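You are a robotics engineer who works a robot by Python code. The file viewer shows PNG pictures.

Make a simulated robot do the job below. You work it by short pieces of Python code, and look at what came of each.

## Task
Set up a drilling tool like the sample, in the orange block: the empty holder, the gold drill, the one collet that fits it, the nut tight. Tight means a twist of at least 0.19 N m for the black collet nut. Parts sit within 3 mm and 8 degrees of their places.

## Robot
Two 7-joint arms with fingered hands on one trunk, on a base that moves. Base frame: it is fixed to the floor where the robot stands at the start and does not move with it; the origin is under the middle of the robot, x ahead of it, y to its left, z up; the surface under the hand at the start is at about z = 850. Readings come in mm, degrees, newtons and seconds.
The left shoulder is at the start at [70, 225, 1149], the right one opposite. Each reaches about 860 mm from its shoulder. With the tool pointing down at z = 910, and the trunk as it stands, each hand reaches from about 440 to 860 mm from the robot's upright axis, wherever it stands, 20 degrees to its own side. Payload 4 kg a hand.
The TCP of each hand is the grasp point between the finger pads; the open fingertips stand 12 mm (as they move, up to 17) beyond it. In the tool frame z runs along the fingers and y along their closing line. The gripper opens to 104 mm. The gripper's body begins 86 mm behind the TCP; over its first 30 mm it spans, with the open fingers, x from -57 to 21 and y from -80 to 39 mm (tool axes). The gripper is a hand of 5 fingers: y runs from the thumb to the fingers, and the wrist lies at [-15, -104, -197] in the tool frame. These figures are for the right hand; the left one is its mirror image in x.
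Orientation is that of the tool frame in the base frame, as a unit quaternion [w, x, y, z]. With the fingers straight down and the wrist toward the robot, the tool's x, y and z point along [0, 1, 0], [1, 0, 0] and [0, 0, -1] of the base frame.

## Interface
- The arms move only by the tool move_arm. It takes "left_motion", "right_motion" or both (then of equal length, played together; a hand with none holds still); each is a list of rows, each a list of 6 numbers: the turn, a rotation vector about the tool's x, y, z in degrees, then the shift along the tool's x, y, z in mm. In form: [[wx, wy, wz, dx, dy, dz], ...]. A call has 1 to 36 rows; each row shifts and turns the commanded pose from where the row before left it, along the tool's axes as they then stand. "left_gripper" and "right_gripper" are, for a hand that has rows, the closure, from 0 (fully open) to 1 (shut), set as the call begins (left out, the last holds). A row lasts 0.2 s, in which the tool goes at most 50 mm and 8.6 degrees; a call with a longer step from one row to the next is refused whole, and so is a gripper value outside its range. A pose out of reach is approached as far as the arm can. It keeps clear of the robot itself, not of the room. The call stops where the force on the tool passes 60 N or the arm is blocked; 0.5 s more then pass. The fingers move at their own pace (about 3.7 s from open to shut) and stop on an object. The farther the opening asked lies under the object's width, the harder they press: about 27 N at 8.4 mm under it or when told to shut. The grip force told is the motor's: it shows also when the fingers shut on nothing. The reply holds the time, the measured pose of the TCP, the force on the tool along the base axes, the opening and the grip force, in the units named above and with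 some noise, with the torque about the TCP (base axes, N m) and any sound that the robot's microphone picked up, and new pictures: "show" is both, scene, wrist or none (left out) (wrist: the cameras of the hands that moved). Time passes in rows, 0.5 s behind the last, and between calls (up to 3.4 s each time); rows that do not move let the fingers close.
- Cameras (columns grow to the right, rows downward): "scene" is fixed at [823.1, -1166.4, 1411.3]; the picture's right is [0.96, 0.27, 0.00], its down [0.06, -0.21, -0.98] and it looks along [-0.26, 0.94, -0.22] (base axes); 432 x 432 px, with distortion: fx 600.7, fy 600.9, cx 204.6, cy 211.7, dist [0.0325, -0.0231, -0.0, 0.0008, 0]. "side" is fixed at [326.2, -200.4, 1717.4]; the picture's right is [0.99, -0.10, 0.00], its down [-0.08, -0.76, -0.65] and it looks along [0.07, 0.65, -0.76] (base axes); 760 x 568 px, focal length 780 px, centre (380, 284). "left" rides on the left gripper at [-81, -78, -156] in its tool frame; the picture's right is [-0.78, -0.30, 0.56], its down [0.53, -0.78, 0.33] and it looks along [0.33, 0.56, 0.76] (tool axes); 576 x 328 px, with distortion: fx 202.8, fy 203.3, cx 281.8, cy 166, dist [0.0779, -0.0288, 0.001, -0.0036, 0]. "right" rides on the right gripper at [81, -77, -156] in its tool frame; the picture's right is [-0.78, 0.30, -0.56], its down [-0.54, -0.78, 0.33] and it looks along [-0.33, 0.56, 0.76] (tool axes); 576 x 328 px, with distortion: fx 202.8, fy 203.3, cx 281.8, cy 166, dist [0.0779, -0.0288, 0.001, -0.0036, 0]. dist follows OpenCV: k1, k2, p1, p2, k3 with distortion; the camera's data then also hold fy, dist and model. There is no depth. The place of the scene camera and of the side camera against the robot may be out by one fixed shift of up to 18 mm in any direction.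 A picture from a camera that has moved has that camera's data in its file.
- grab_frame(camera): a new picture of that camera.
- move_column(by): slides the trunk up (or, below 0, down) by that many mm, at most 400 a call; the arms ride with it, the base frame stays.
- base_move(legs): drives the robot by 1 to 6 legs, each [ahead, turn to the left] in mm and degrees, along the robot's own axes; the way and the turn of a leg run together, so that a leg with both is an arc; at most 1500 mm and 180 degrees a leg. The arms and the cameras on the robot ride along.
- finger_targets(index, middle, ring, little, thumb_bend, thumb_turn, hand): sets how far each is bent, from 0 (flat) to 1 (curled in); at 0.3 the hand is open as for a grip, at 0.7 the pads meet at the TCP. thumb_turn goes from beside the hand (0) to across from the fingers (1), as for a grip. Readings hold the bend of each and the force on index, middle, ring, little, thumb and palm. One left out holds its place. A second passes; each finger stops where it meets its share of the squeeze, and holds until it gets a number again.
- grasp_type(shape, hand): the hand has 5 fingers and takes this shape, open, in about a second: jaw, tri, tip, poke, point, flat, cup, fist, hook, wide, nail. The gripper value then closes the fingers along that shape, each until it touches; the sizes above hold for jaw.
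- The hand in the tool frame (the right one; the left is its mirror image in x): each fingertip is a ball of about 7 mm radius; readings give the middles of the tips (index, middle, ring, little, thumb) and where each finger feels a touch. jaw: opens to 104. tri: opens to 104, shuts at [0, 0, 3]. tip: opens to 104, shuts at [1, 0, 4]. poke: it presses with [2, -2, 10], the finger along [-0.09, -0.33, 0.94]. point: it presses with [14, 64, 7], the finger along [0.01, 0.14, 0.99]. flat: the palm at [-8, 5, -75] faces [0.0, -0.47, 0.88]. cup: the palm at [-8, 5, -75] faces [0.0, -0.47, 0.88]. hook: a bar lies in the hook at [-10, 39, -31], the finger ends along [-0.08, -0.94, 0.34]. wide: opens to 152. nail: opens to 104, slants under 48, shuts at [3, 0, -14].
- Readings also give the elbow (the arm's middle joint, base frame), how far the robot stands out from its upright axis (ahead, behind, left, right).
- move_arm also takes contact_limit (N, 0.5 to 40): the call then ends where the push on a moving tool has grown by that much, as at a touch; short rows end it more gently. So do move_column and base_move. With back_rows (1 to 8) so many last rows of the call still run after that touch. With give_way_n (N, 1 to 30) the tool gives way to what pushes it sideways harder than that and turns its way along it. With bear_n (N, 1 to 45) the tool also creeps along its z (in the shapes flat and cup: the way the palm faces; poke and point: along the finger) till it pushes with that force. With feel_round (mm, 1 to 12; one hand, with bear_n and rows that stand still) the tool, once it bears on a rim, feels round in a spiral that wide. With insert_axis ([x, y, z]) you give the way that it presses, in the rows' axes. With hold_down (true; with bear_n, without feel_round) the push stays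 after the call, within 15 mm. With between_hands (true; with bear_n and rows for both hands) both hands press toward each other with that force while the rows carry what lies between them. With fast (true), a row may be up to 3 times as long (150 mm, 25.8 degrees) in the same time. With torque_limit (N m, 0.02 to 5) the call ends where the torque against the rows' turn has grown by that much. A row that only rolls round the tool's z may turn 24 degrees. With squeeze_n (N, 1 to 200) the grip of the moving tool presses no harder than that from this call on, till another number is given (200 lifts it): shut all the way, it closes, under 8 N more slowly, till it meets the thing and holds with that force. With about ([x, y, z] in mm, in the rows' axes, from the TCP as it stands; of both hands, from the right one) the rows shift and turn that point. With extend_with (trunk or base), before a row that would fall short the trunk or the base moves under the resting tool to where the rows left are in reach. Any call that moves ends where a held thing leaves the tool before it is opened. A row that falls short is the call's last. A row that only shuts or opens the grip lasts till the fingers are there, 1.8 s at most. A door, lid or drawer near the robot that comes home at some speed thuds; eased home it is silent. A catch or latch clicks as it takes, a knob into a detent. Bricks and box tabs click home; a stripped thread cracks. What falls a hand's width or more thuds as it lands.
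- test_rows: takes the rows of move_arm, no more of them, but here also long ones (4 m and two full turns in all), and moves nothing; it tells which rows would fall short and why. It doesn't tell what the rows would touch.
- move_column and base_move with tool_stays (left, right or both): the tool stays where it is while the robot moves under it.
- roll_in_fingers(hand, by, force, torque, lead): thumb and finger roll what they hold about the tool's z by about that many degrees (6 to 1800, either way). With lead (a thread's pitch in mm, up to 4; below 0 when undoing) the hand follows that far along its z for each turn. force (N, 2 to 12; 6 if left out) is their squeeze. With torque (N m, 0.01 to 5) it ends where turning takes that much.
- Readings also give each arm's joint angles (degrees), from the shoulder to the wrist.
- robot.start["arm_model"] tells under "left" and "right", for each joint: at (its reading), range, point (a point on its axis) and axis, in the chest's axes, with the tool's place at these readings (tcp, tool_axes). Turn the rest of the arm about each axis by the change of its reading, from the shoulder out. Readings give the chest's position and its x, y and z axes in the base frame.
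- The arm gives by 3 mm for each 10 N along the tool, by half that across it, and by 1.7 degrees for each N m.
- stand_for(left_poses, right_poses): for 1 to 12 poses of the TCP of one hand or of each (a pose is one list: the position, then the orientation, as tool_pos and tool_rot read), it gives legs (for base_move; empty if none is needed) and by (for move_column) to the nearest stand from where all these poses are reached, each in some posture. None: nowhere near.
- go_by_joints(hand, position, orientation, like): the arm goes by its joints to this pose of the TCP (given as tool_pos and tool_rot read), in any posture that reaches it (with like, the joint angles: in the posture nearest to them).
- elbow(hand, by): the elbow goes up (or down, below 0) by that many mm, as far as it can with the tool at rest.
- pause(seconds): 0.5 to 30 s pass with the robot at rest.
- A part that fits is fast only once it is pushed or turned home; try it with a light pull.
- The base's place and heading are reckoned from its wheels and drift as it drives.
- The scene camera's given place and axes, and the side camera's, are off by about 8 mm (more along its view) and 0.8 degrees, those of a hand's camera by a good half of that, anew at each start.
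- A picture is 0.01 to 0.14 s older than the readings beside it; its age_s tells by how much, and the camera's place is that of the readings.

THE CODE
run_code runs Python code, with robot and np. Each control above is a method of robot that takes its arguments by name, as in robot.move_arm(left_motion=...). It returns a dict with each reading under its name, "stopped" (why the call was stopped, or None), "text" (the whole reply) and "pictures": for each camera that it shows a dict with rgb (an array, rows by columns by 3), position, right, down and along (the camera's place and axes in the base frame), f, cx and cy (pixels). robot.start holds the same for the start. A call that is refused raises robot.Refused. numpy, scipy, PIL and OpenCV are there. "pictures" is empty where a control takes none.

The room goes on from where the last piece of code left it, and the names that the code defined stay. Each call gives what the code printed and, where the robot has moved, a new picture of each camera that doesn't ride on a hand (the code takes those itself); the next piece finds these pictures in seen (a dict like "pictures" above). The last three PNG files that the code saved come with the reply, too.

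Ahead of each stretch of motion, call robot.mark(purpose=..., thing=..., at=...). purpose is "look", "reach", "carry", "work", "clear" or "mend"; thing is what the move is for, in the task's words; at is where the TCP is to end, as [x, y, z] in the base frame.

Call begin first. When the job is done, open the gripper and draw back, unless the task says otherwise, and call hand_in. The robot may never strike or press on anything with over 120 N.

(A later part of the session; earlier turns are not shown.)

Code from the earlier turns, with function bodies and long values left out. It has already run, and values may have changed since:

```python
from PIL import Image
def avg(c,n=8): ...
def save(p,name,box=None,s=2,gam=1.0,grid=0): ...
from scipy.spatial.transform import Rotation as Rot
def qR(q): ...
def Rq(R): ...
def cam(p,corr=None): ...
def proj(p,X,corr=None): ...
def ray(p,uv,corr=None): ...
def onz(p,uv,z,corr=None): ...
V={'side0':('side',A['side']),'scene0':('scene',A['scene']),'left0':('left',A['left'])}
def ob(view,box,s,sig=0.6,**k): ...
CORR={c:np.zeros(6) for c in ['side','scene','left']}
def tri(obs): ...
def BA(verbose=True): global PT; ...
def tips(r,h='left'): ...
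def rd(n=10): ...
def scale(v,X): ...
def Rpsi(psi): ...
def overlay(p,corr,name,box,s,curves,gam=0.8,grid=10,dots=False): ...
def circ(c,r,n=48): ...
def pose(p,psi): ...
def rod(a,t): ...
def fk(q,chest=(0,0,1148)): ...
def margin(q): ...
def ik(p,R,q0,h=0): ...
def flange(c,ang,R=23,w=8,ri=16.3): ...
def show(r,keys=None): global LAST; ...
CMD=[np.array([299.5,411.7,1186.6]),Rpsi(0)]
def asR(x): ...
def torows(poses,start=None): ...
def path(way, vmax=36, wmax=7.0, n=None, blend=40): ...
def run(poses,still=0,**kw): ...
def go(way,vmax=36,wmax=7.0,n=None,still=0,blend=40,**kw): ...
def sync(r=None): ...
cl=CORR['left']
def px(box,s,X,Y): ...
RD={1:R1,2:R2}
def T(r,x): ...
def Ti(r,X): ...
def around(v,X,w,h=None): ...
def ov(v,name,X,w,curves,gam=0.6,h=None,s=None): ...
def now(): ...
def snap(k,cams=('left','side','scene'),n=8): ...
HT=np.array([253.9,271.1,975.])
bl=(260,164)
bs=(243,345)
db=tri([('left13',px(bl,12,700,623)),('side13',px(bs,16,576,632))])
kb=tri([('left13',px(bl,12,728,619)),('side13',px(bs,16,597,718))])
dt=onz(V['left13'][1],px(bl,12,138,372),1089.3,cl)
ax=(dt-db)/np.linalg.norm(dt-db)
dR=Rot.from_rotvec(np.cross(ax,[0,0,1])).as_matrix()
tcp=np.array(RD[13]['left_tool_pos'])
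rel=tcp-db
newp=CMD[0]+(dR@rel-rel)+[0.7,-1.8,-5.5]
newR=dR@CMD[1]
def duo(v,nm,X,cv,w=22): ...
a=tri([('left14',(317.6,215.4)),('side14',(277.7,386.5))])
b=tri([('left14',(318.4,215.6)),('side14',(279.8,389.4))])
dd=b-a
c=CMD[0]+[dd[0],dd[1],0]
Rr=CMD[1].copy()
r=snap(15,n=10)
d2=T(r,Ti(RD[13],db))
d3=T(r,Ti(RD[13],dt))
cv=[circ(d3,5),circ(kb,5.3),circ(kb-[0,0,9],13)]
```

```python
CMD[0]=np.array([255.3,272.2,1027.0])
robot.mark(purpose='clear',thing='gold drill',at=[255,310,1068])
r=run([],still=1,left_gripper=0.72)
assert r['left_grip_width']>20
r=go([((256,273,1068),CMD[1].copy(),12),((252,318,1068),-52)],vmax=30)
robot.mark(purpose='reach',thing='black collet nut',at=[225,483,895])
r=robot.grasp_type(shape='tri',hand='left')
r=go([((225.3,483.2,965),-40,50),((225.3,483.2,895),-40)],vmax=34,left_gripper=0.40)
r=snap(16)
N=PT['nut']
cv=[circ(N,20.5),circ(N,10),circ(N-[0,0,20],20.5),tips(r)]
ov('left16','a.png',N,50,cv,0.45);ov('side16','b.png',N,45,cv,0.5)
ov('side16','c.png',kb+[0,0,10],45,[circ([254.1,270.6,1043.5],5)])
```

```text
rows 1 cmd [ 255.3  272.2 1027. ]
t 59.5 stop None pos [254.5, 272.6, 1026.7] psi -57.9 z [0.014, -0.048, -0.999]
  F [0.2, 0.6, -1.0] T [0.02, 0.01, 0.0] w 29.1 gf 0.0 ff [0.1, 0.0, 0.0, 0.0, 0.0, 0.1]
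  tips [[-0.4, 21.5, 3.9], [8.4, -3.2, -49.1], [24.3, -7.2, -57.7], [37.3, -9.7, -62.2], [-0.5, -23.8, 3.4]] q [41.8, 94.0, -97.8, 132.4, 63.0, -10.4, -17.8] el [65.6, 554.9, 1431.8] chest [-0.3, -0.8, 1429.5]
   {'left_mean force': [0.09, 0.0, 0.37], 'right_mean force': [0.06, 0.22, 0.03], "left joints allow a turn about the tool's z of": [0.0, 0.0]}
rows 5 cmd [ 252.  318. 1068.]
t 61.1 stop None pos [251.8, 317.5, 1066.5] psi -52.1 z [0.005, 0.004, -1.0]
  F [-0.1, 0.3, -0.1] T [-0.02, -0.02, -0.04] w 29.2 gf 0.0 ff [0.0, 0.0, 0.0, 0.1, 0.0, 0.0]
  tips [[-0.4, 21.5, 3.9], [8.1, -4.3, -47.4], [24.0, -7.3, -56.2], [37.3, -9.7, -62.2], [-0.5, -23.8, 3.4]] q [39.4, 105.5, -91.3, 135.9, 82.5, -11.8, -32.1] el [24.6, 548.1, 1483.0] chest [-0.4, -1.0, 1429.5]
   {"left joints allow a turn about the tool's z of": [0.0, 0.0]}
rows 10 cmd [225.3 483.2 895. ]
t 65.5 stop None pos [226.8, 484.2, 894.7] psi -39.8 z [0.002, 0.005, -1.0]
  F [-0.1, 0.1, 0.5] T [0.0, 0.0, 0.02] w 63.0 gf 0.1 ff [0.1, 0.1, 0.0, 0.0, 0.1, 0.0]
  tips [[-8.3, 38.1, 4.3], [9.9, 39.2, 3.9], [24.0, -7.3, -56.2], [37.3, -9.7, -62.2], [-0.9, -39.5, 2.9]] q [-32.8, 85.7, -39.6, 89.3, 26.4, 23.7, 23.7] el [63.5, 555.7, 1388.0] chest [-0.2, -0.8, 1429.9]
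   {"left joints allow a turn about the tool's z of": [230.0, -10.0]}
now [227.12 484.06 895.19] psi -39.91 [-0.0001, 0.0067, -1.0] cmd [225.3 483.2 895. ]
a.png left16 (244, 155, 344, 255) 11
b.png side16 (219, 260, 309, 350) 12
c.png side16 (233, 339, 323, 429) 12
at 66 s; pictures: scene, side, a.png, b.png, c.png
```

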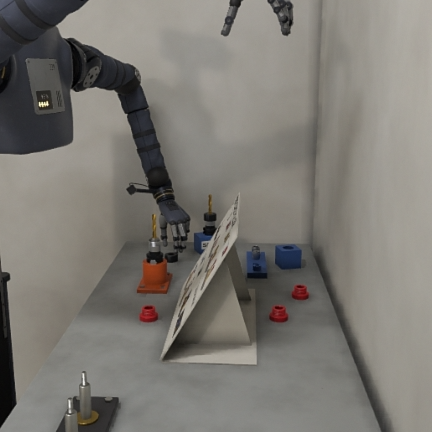

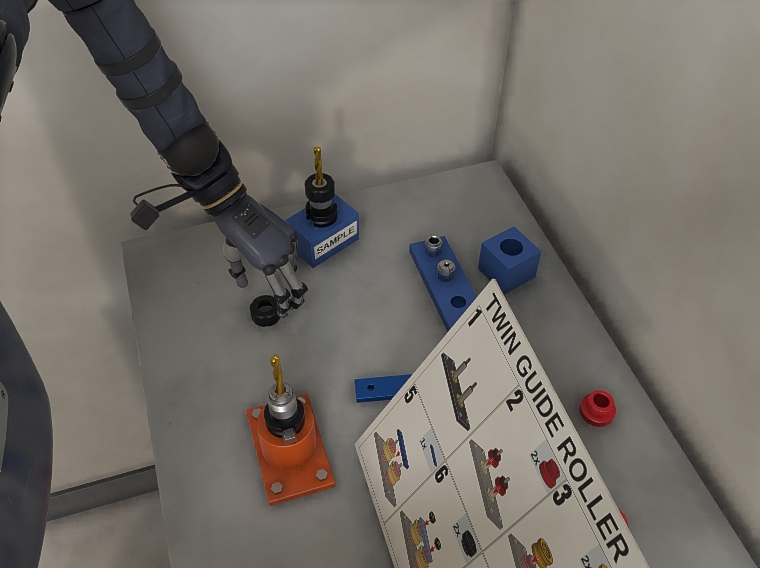

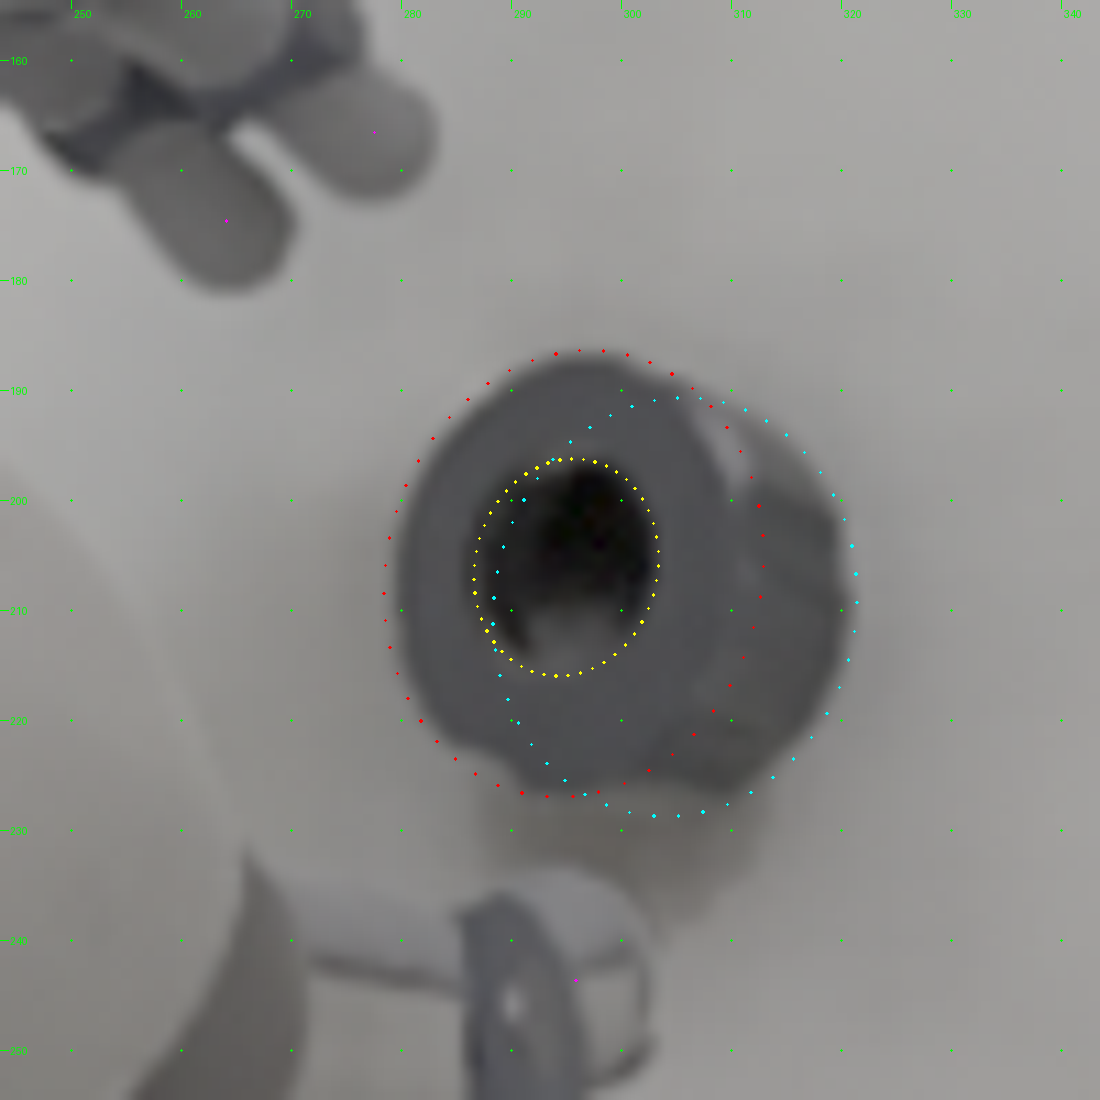

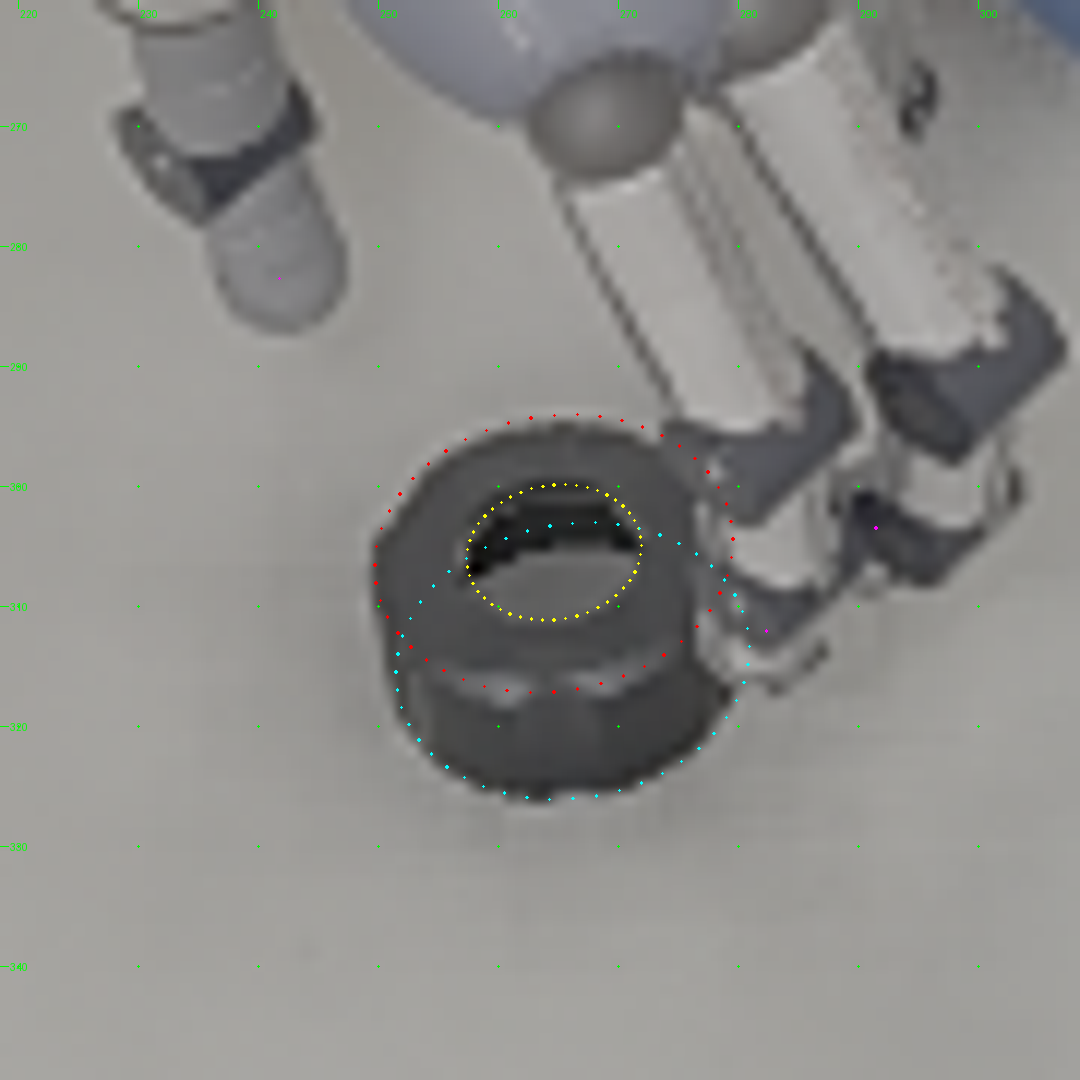

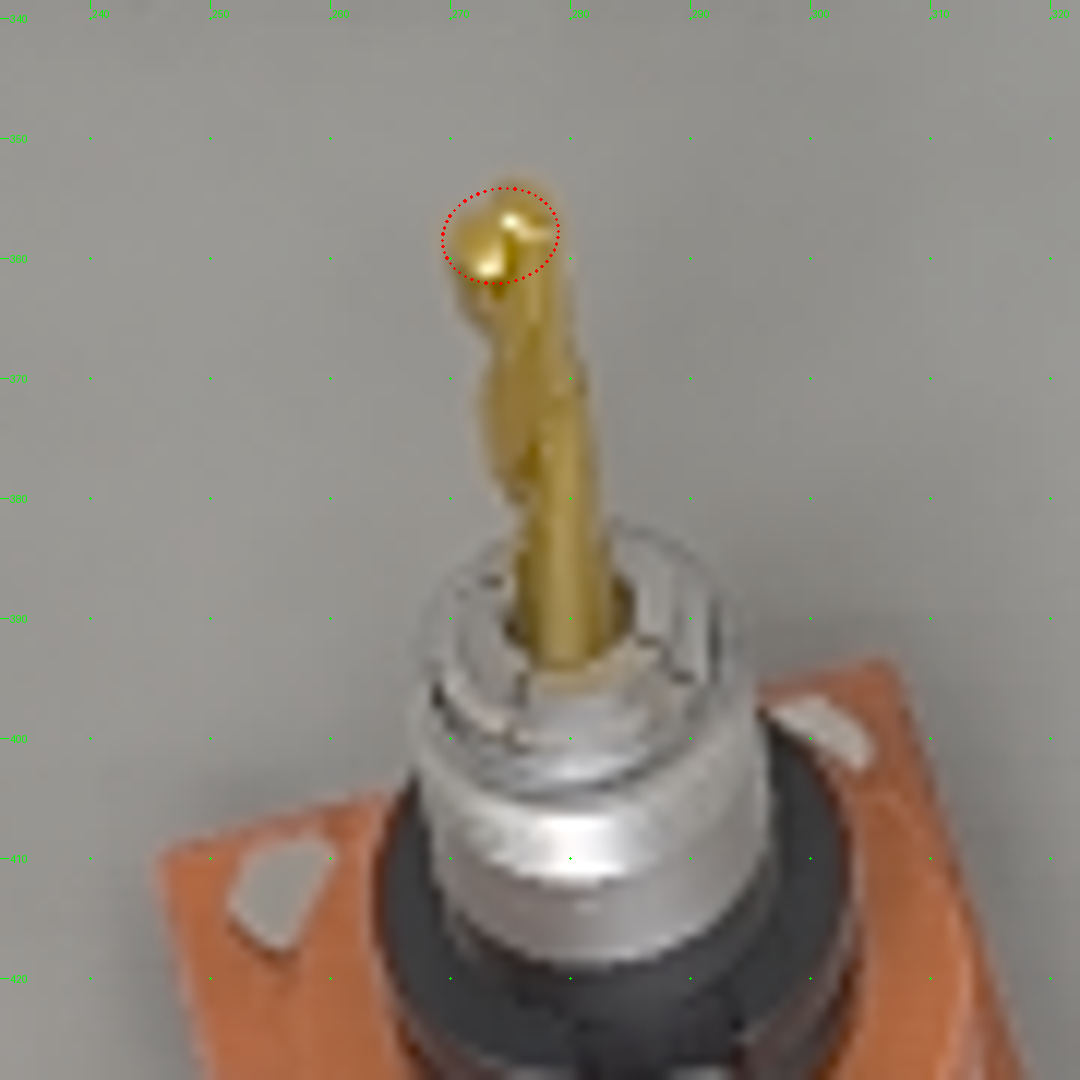

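```python
robot.mark(purpose='reach',thing='black collet nut',at=[225,483,866])
r=go([(CMD[0]+[-1.6,-0.9,-28.7],-40)],vmax=14,left_gripper=0.46)
r=run([],still=4,left_gripper=1.0,squeeze_n=14)
r=snap(17)
cv=[circ(N,20),circ(N,10),circ(N-[0,0,20],20),tips(r)]
ov('left17','a.png',N,50,cv,0.45)
way=[(CMD[0]+[0,0,130],-42,70),((248,330,1075),-54,40),((254,270.6,1072),-58)]
Pp=path(way,34,6)
for tail in [[-58,-170],[-58,30],[-58,0,-150,0,-150]]:
    W=Pp+[((254,270.6,986),ps) for ps in tail]
    print(tail,robot.test_rows(left_motion=torows(W))['text'])
```

```text
rows 5 cmd [223.7 482.3 866.3]
t 66.9 stop None pos [223.8, 482.1, 867.7] psi -40.0 z [0.002, 0.005, -1.0]
  F [0.6, 0.4, 0.6] T [0.01, 0.03, 0.0] w 56.3 gf 0.0 ff [0.0, 0.1, 0.0, 0.1, 0.1, 0.1]
  tips [[-7.9, 34.9, 4.1], [9.7, 34.4, 3.6], [25.2, -6.9, -55.1], [37.3, -9.7, -62.2], [0.2, -35.1, 3.3]] q [-27.0, 79.6, -42.8, 84.0, 16.6, 23.6, 29.7] el [50.4, 547.7, 1358.2] chest [-0.3, -0.7, 1429.9]
   {"left joints allow a turn about the tool's z of": [230.0, -100.0]}
rows 4 cmd [223.7 482.3 866.3]
t 68.9 stop None pos [223.9, 482.3, 867.4] psi -39.8 z [0.002, 0.005, -1.0]
  F [1.0, -0.1, 0.3] T [-0.01, 0.01, -0.01] w 34.2 gf 14.2 ff [6.3, 6.5, 0.1, 0.0, 12.9, 0.0]
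  tips [[-8.5, 23.0, 3.7], [8.9, 24.5, 4.0], [23.5, -7.1, -62.9], [36.6, -6.7, -67.8], [0.3, -25.4, 1.7]] q [-26.9, 79.5, -42.9, 84.0, 16.6, 23.6, 29.7] el [49.5, 547.2, 1357.9] chest [-0.4, -0.5, 1429.9]
   {'left_mean force': [0.08, 0.09, -0.19], 'left_touch': [[-8.7, 17.4, 4.6], [7.7, 19.4, 2.8], None, None, [0.8, -21.3, 3.3]], 'right_mean force': [0.03, 0.11, -0.03], "left joints allow a turn about the tool's z of": [230.0, -100.0]}
now [223.33 483.77 866.54] psi -39.95 [0.0012, 0.0074, -1.0] cmd [223.7 482.3 866.3]
a.png left17 (225, 149, 325, 249) 11
[-58, -170] every row is in reach
left fingertips at the last pose, as now bent (base frame): [[230.0, 276.0, 982.0], [232.0, 258.0, 982.0], [266.0, 248.0, 1049.0], [268.0, 236.0, 1054.0], [280.0, 275.0, 983.0]]
[-58, 30] every row is in reach
left fingertips at the last pose, as now bent (base frame): [[279.0, 274.0, 982.0], [271.0, 291.0, 982.0], [236.0, 288.0, 1049.0], [230.0, 298.0, 1054.0], [232.0, 258.0, 983.0]]
[-58, 0, -150, 0, -150] every row is in reach
left fingertips at the last pose, as now bent (base frame): [[230.0, 267.0, 982.0], [238.0, 251.0, 982.0], [273.0, 253.0, 1049.0], [279.0, 243.0, 1054.0], [277.0, 284.0, 983.0]]
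at 69 s; pictures: scene, side, a.png
```

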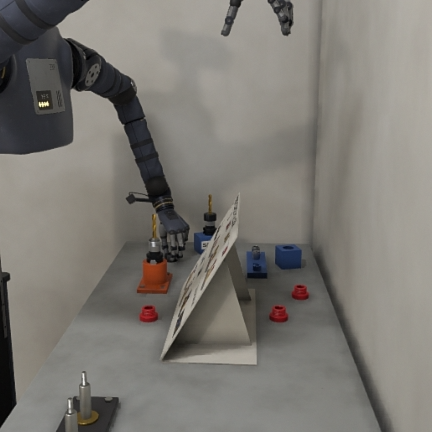

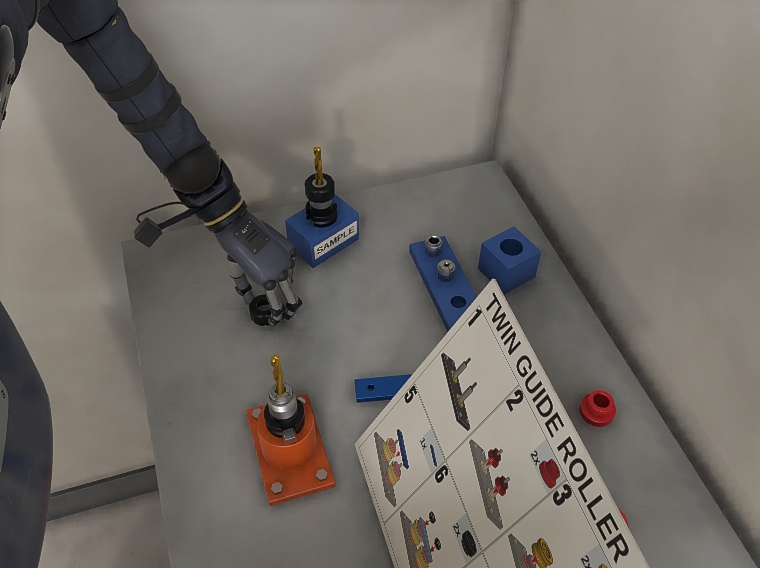

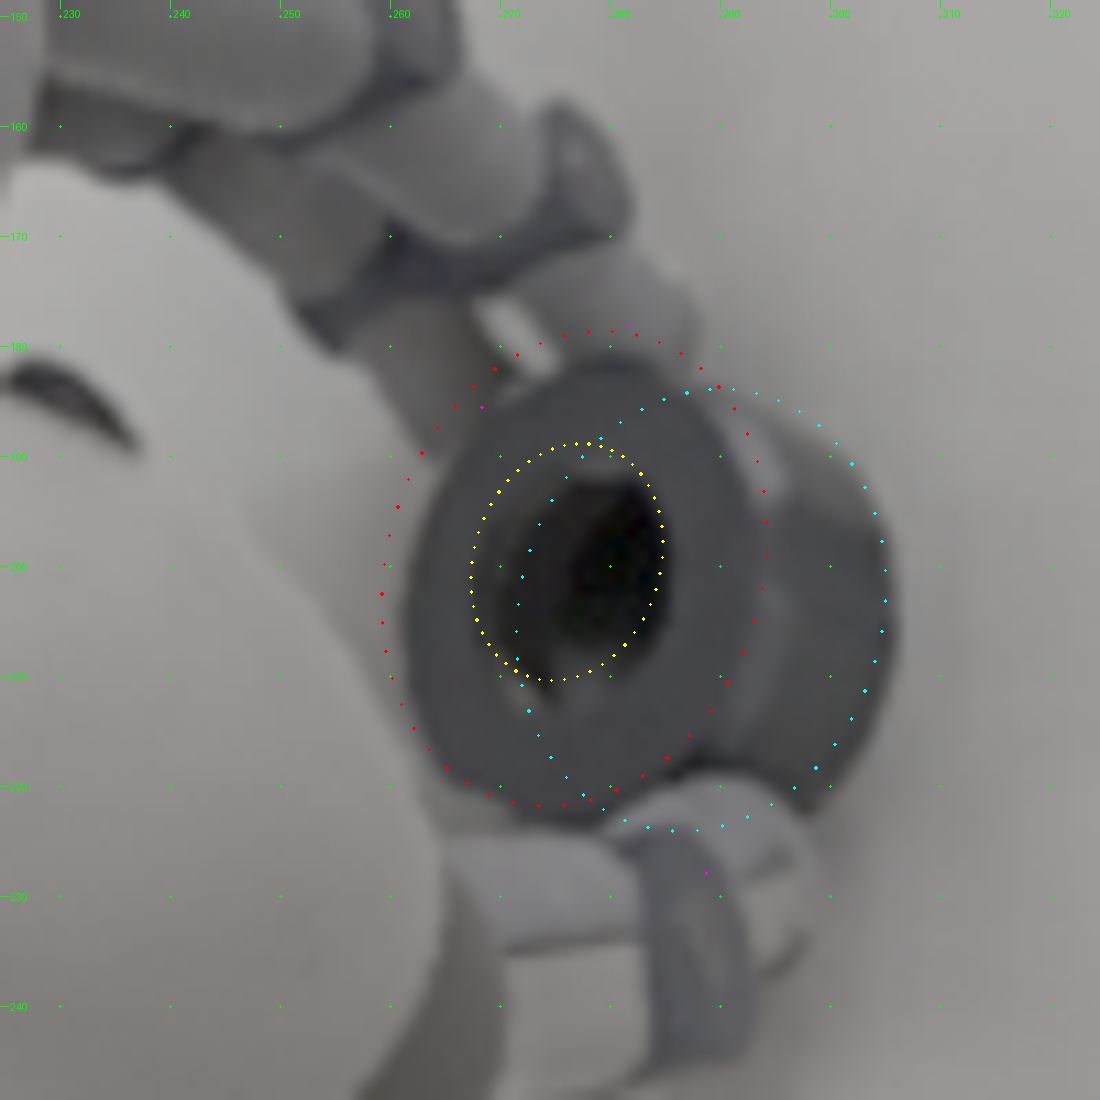

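```python
robot.mark(purpose='carry',thing='black collet nut',at=[254,271,1070])
r=go([(CMD[0]+[0,0,130],-42,70),((248,335,1078),-54,40),((254,270.6,1074),-58)],34,6)
r=snap(18)
n_=T(r,[0.2,-0.5,-3.5]); DT=np.array([254.1,270.6,1043.5]); print(n_)
cv=[circ(n_,20),circ(n_,10),circ(n_-[0,0,20],20),circ(DT,5),circ(HT,16)]
ov('left18','a.png',n_-[0,0,30],60,cv,0.5);ov('side18','b.png',n_-[0,0,50],45,cv,0.5);ov('scene18','c.png',n_-[0,0,40],35,cv,0.5)
```

```text
rows 13 cmd [ 254.   270.6 1074. ]
t 72.3 stop None pos [255.1, 270.6, 1070.6] psi -57.8 z [-0.001, -0.002, -1.0]
  F [-0.4, -0.5, -0.1] T [-0.01, 0.01, 0.03] w 34.3 gf 14.3 ff [6.3, 6.7, 0.0, 0.1, 12.9, 0.1]
  tips [[-8.5, 23.0, 3.7], [8.9, 24.5, 4.0], [25.2, -5.9, -64.6], [37.8, -5.9, -71.0], [0.3, -25.4, 1.7]] q [13.8, 100.5, -65.0, 140.0, 57.1, -14.1, -5.6] el [67.9, 551.1, 1476.3] chest [-0.3, -0.5, 1429.9]
   {'left_touch': [[-7.8, 18.0, 3.2], [8.7, 19.7, 4.0], None, None, [0.8, -20.7, 3.6]], "left joints allow a turn about the tool's z of": [0.0, 0.0]}
now [ 255.26  268.76 1071.74] psi -58.00 [0.0008, -0.002, -1.0] cmd [ 254.   270.6 1074. ]
[ 255.16  269.3  1075.24]
a.png left18 (233, 147, 353, 267) 9
b.png side18 (231, 324, 321, 414) 12
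c.png scene18 (118, 182, 188, 252) 16
at 72 s; pictures: scene, side, a.png, b.png, c.png
```

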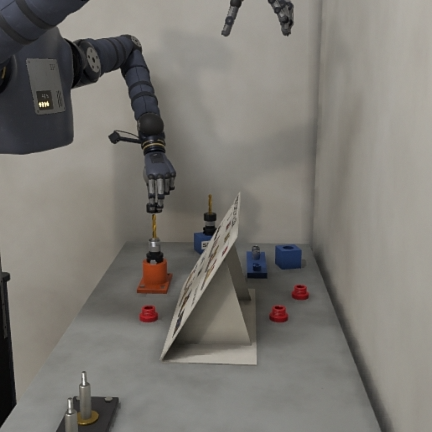

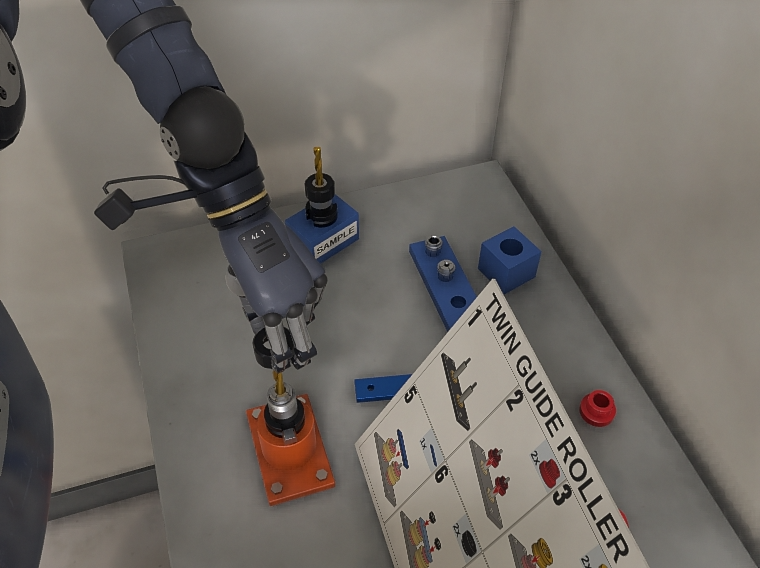

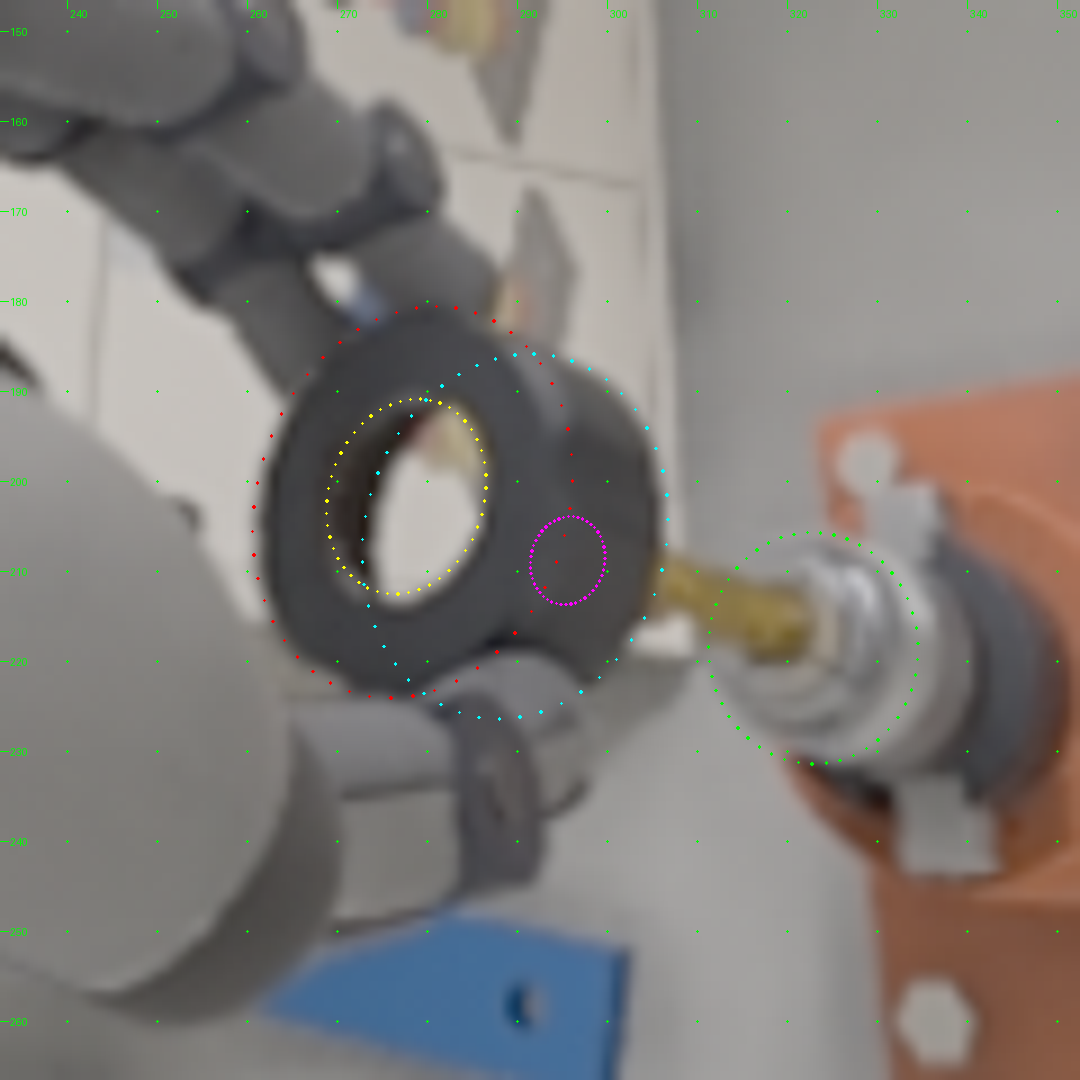

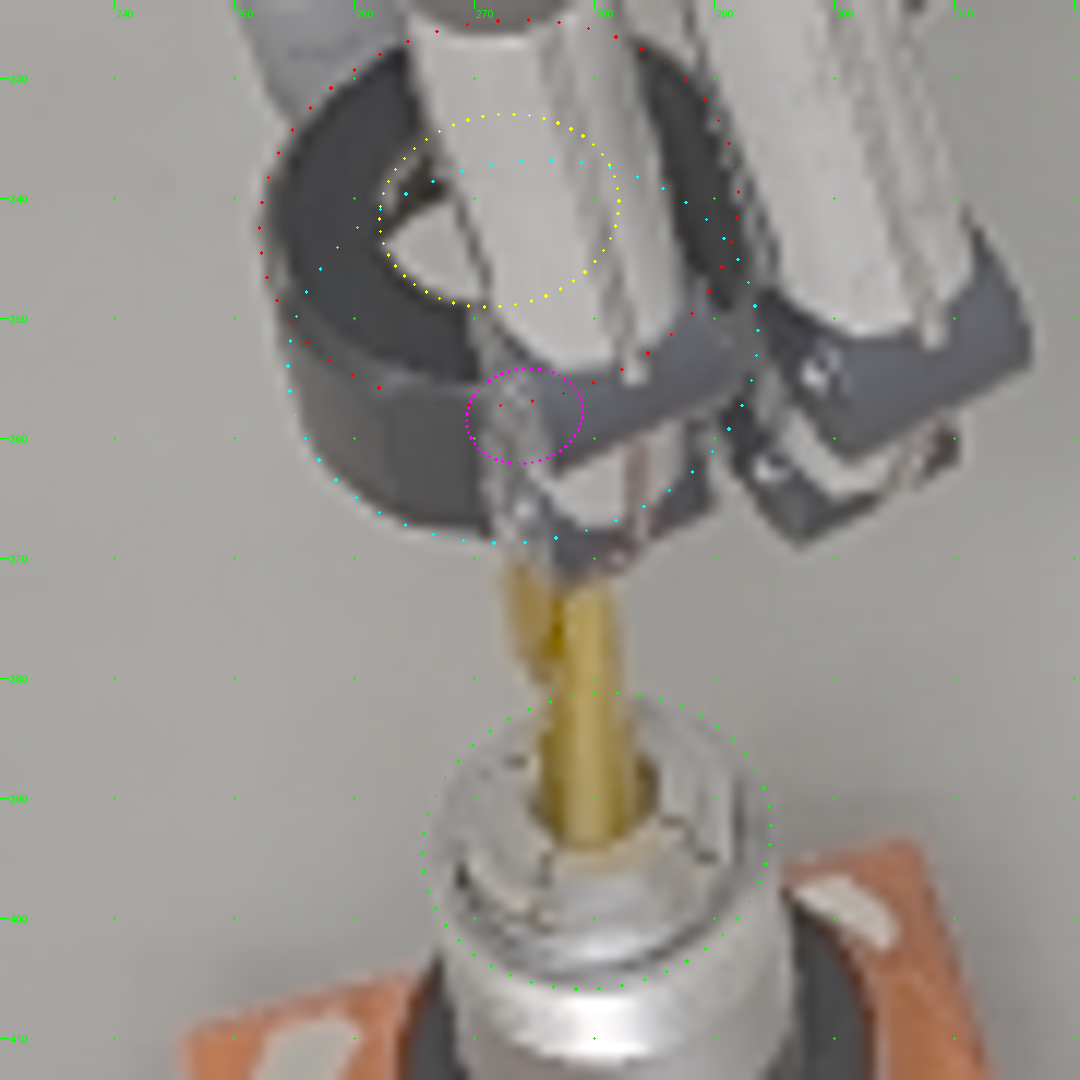

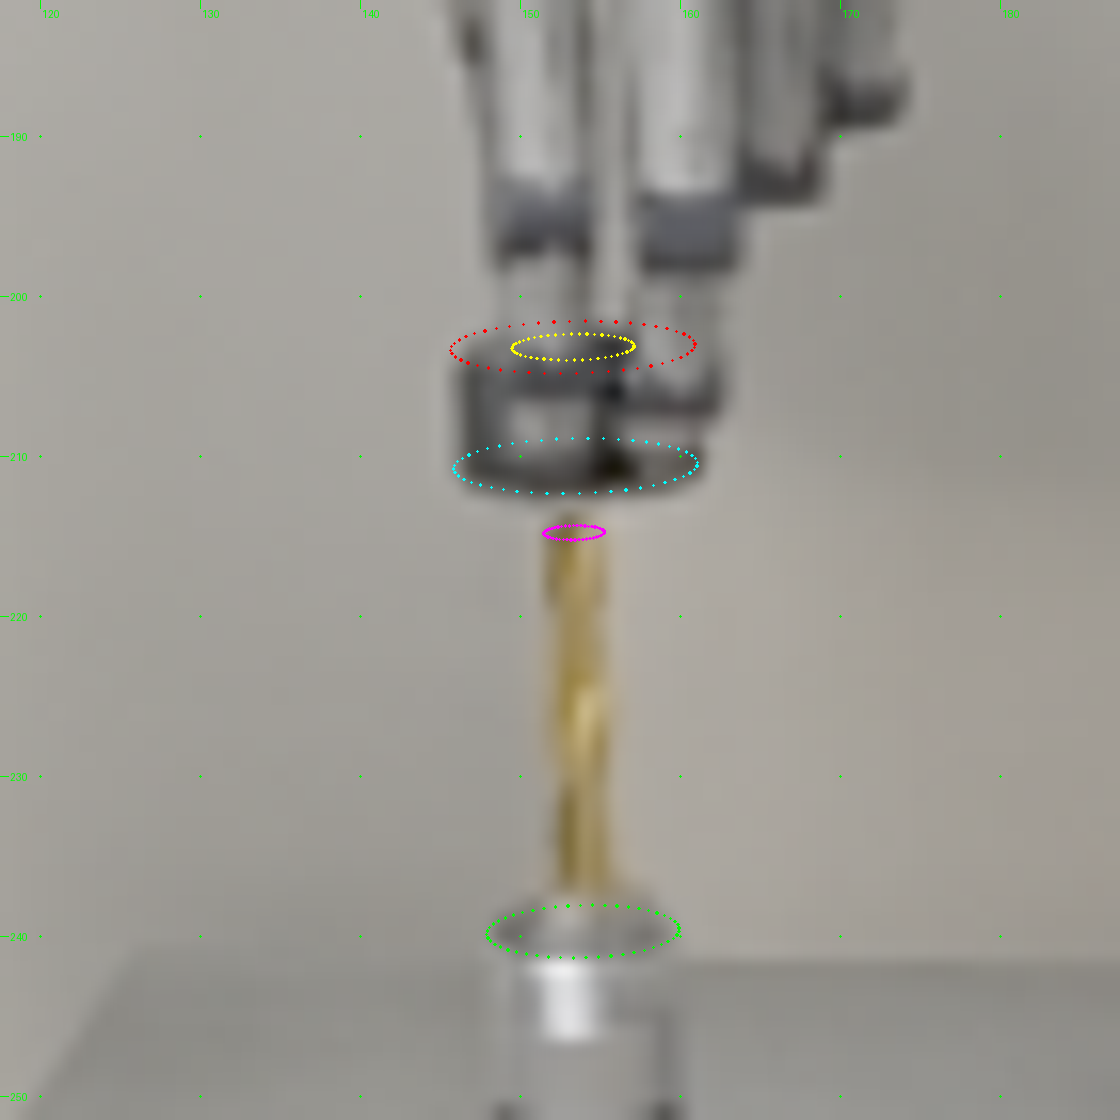

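```python
CMD[0]=np.array([255.2,269.7,1071.2])
X0,Y0=254.2,270.4
Pp=[((X0,Y0,z),ps) for z,ps in [(1066,-58),(1058,-57),(1049,-54),(1040,-50),(1031,-45),(1022,-39),(1014,-33),(1007,-27),(1001,-22.5),(997,-20)]]
o=robot.test_rows(left_motion=torows(Pp)); print(o['text'])
if o['text'].startswith('every row'):
    robot.mark(purpose='carry',thing='black collet nut',at=[254,270,987])
    r=run(Pp,contact_limit=4)
    r=snap(19)
    n_=T(r,[0.2,-0.5,-3.5]); print(n_)
    cv=[circ(n_,20),circ(n_,10),circ(n_-[0,0,20],20),circ(DT,5),circ(HT-[0,0,30],15)]
    ov('left19','a.png',n_-[0,0,0],70,cv,0.5);ov('side19','b.png',n_-[0,0,0],45,cv,0.5);ov('scene19','c.png',n_+[0,0,10],35,cv,0.5)
```

```text
every row is in reach
left fingertips at the last pose, as now bent (base frame): [[272.0, 255.0, 995.0], [279.0, 272.0, 996.0], [257.0, 296.0, 1065.0], [260.0, 308.0, 1071.0], [229.0, 280.0, 996.0]]
rows 10 cmd [254.2 270.4 997. ]
t 75.7 stop None pos [254.2, 271.4, 1000.1] psi -20.1 z [-0.006, 0.001, -1.0]
  F [1.1, 0.0, -0.4] T [0.0, 0.0, -0.01] w 34.6 gf 14.2 ff [7.0, 7.2, 0.1, 0.0, 13.7, 0.0]
  tips [[-8.5, 23.0, 3.7], [9.5, 23.2, 4.1], [24.4, -4.0, -64.0], [37.8, -5.9, -71.0], [0.3, -25.4, 1.7]] q [26.2, 86.1, -94.9, 137.9, -20.7, -41.5, 86.9] el [85.3, 550.8, 1391.6] chest [-0.2, -0.6, 1429.9]
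   {'left_touch': [[-7.1, 18.8, 3.5], [8.4, 18.6, 3.2], None, None, [1.4, -21.4, 2.4]], "left joints allow a turn about the tool's z of": [20.0, -100.0]}
now [255.02 271.52 999.78] psi -20.22 [-0.0039, 0.0012, -1.0] cmd [254.2 270.4 997. ]
[ 254.64  271.87 1003.28]
a.png left19 (207, 131, 347, 271) 8
b.png side19 (233, 333, 323, 423) 12
c.png scene19 (118, 190, 188, 260) 16
at 76 s; pictures: scene, side, a.png, b.png, c.png
```

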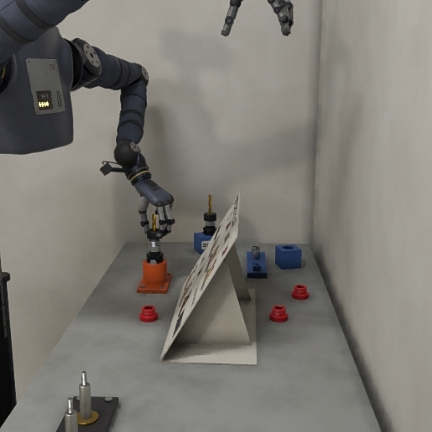

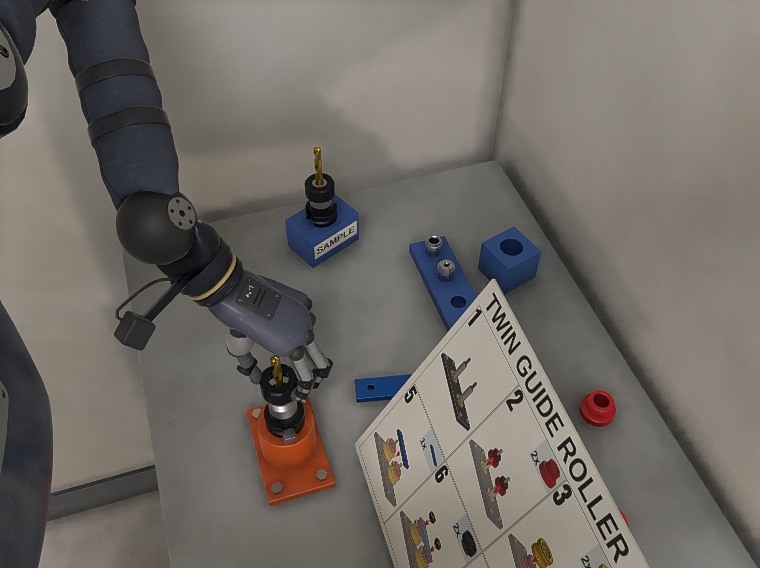

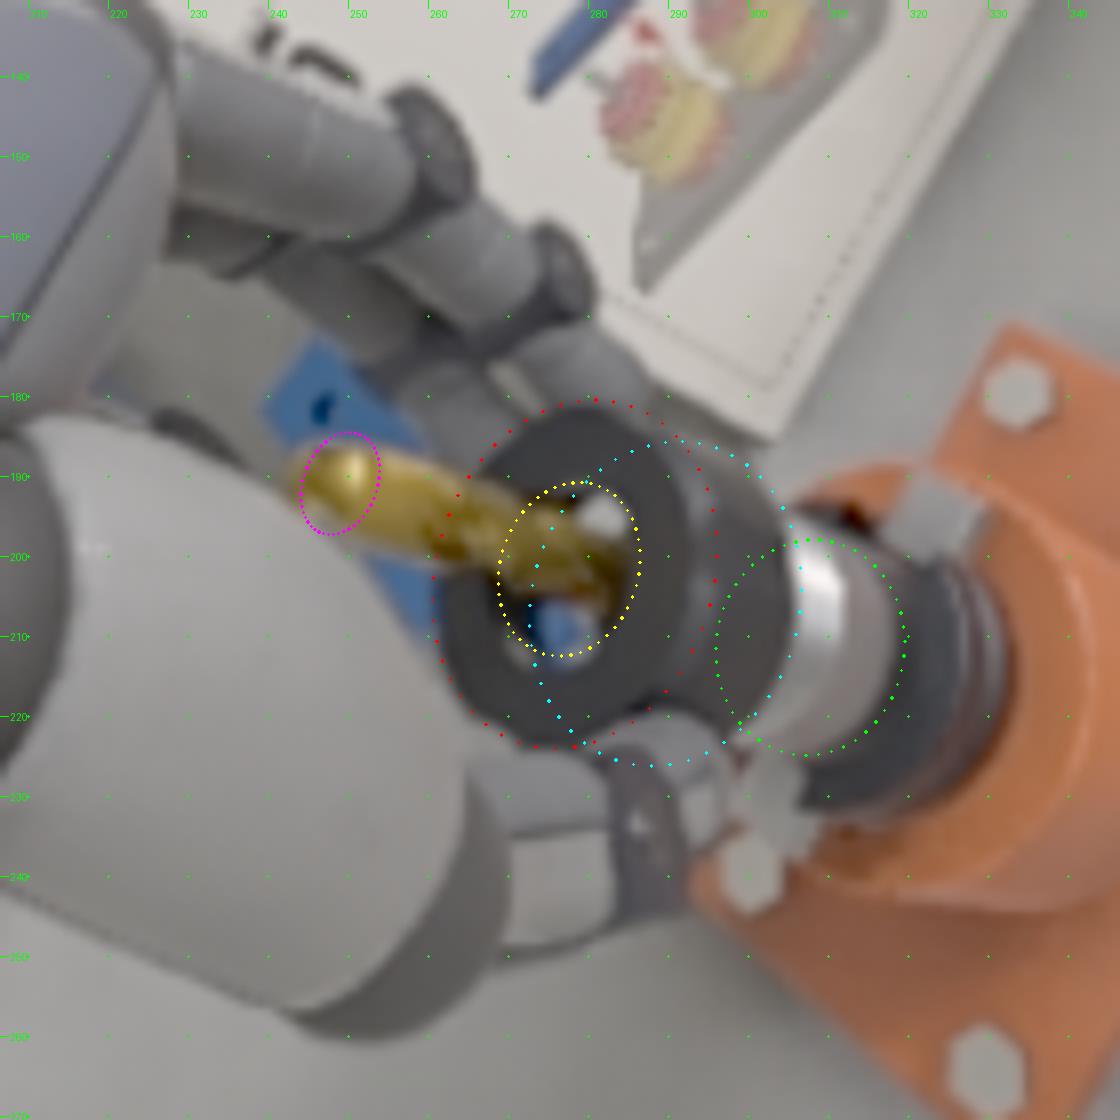

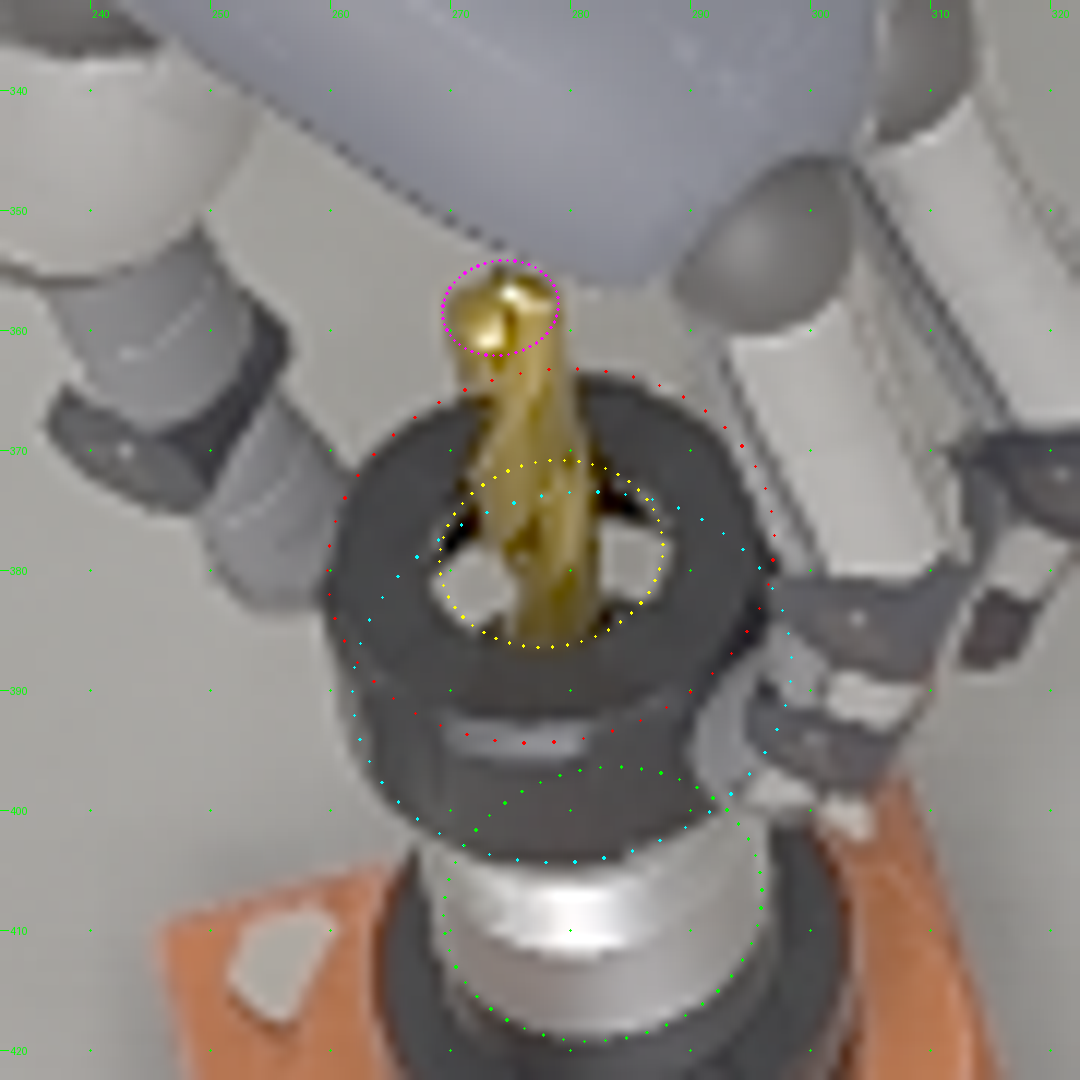

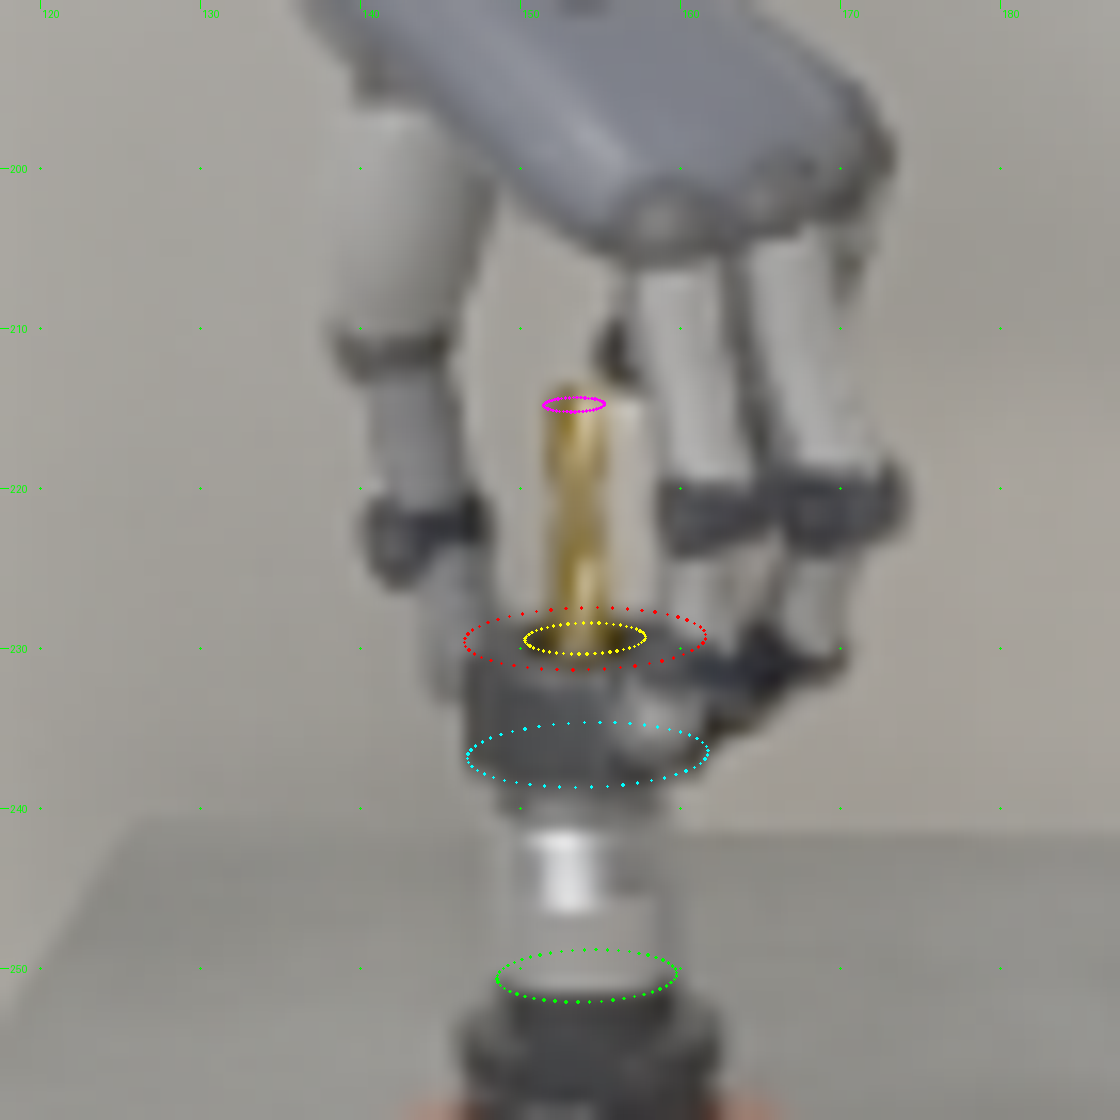

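```python
CMD[0]=np.array([254.6,271.5,1000.0])
X0,Y0=254.2,270.2
r=run([((X0,Y0,z),-20) for z in [998,995.5,993,991,989.5,988,986.5,985,983.5,982,980.5]],contact_limit=4)
print(r['text'][-400:])
r=snap(20)
def look(k):
    r=RD[k]; n_=T(r,[0.2,-0.5,-3.5]); print(n_)
    cv=[circ(n_,20),circ(n_,10),circ(n_-[0,0,20],20),circ(DT,5),circ(HT-[0,0,30],15)]
    ov('left%d'%k,'a.png',n_,70,cv,0.5);ov('side%d'%k,'b.png',n_,45,cv,0.5);ov('scene%d'%k,'c.png',n_+[0,0,10],35,cv,0.5)
look(20)
```

```text
rows 11 cmd [254.2 270.2 980.5]
t 78.0 stop stopped in row 9 (left hand): the force on the tool changed by as much as was asked; the commanded pose now lies on the row's line, as far along as the tool got pos [252.2, 270.6, 987.2] psi -20.4 z [-0.003, 0.0, -1.0]
  F [1.7, 0.5, 0.9] T [0.01, -0.01, -0.04] w 33.5 gf 14.3 ff [7.5, 7.3, 0.0, 0.0, 12.4, 0.1]
  tips [[-8.5, 23.0, 3.7], [9.7, 24.4, 3.9], [24.4, -4.0, -64.0], [37.8, -5.9, -71.0], [0.3, -25.4, 1.7]] q [25.2, 84.2, -95.1, 136.0, -22.4, -41.9, 87.9] el [90.6, 550.4, 1380.5] chest [1.1, 0.4, 1429.8]
   {'left_touch': [[-6.8, 17.6, 4.4], [7.6, 18.7, 3.7], None, None, [0.9, -21.5, 2.6]], "left joints allow a turn about the tool's z of": [20.0, -100.0], 'stopped in row 9 (left hand)': "the force on the tool changed by as much as was asked; the commanded pose now lies on the row's line, as far along as the tool got"}
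0]
trunk travel left (down, up): [-924.0, 16.0]
robot x, y, heading: [-0.8, 2.7, 0.2]
stands out: [648.0, 270.0, 620.0, 343.0]
chest position: [1.1, 0.4, 1429.8]
chest axes: [[1.0, 0.0, -0.0006], [0.0, 1.0, -0.0003], [0.0006, 0.0003, 1.0]]
stopped in row 9 (left hand): the force on the tool changed by as much as was asked; the commanded pose now lies on the row's line, as far along as the tool got
now [253.16 270.56 986.88] psi -20.35 [-0.0051, 0.0036, -1.0] cmd [254.2 270.2 980.5]
[252.78 270.9  990.38]
a.png left20 (207, 131, 347, 271) 8
b.png side20 (232, 341, 322, 431) 12
c.png scene20 (118, 195, 188, 265) 16
at 78 s; pictures: scene, side, a.png, b.png, c.png
```

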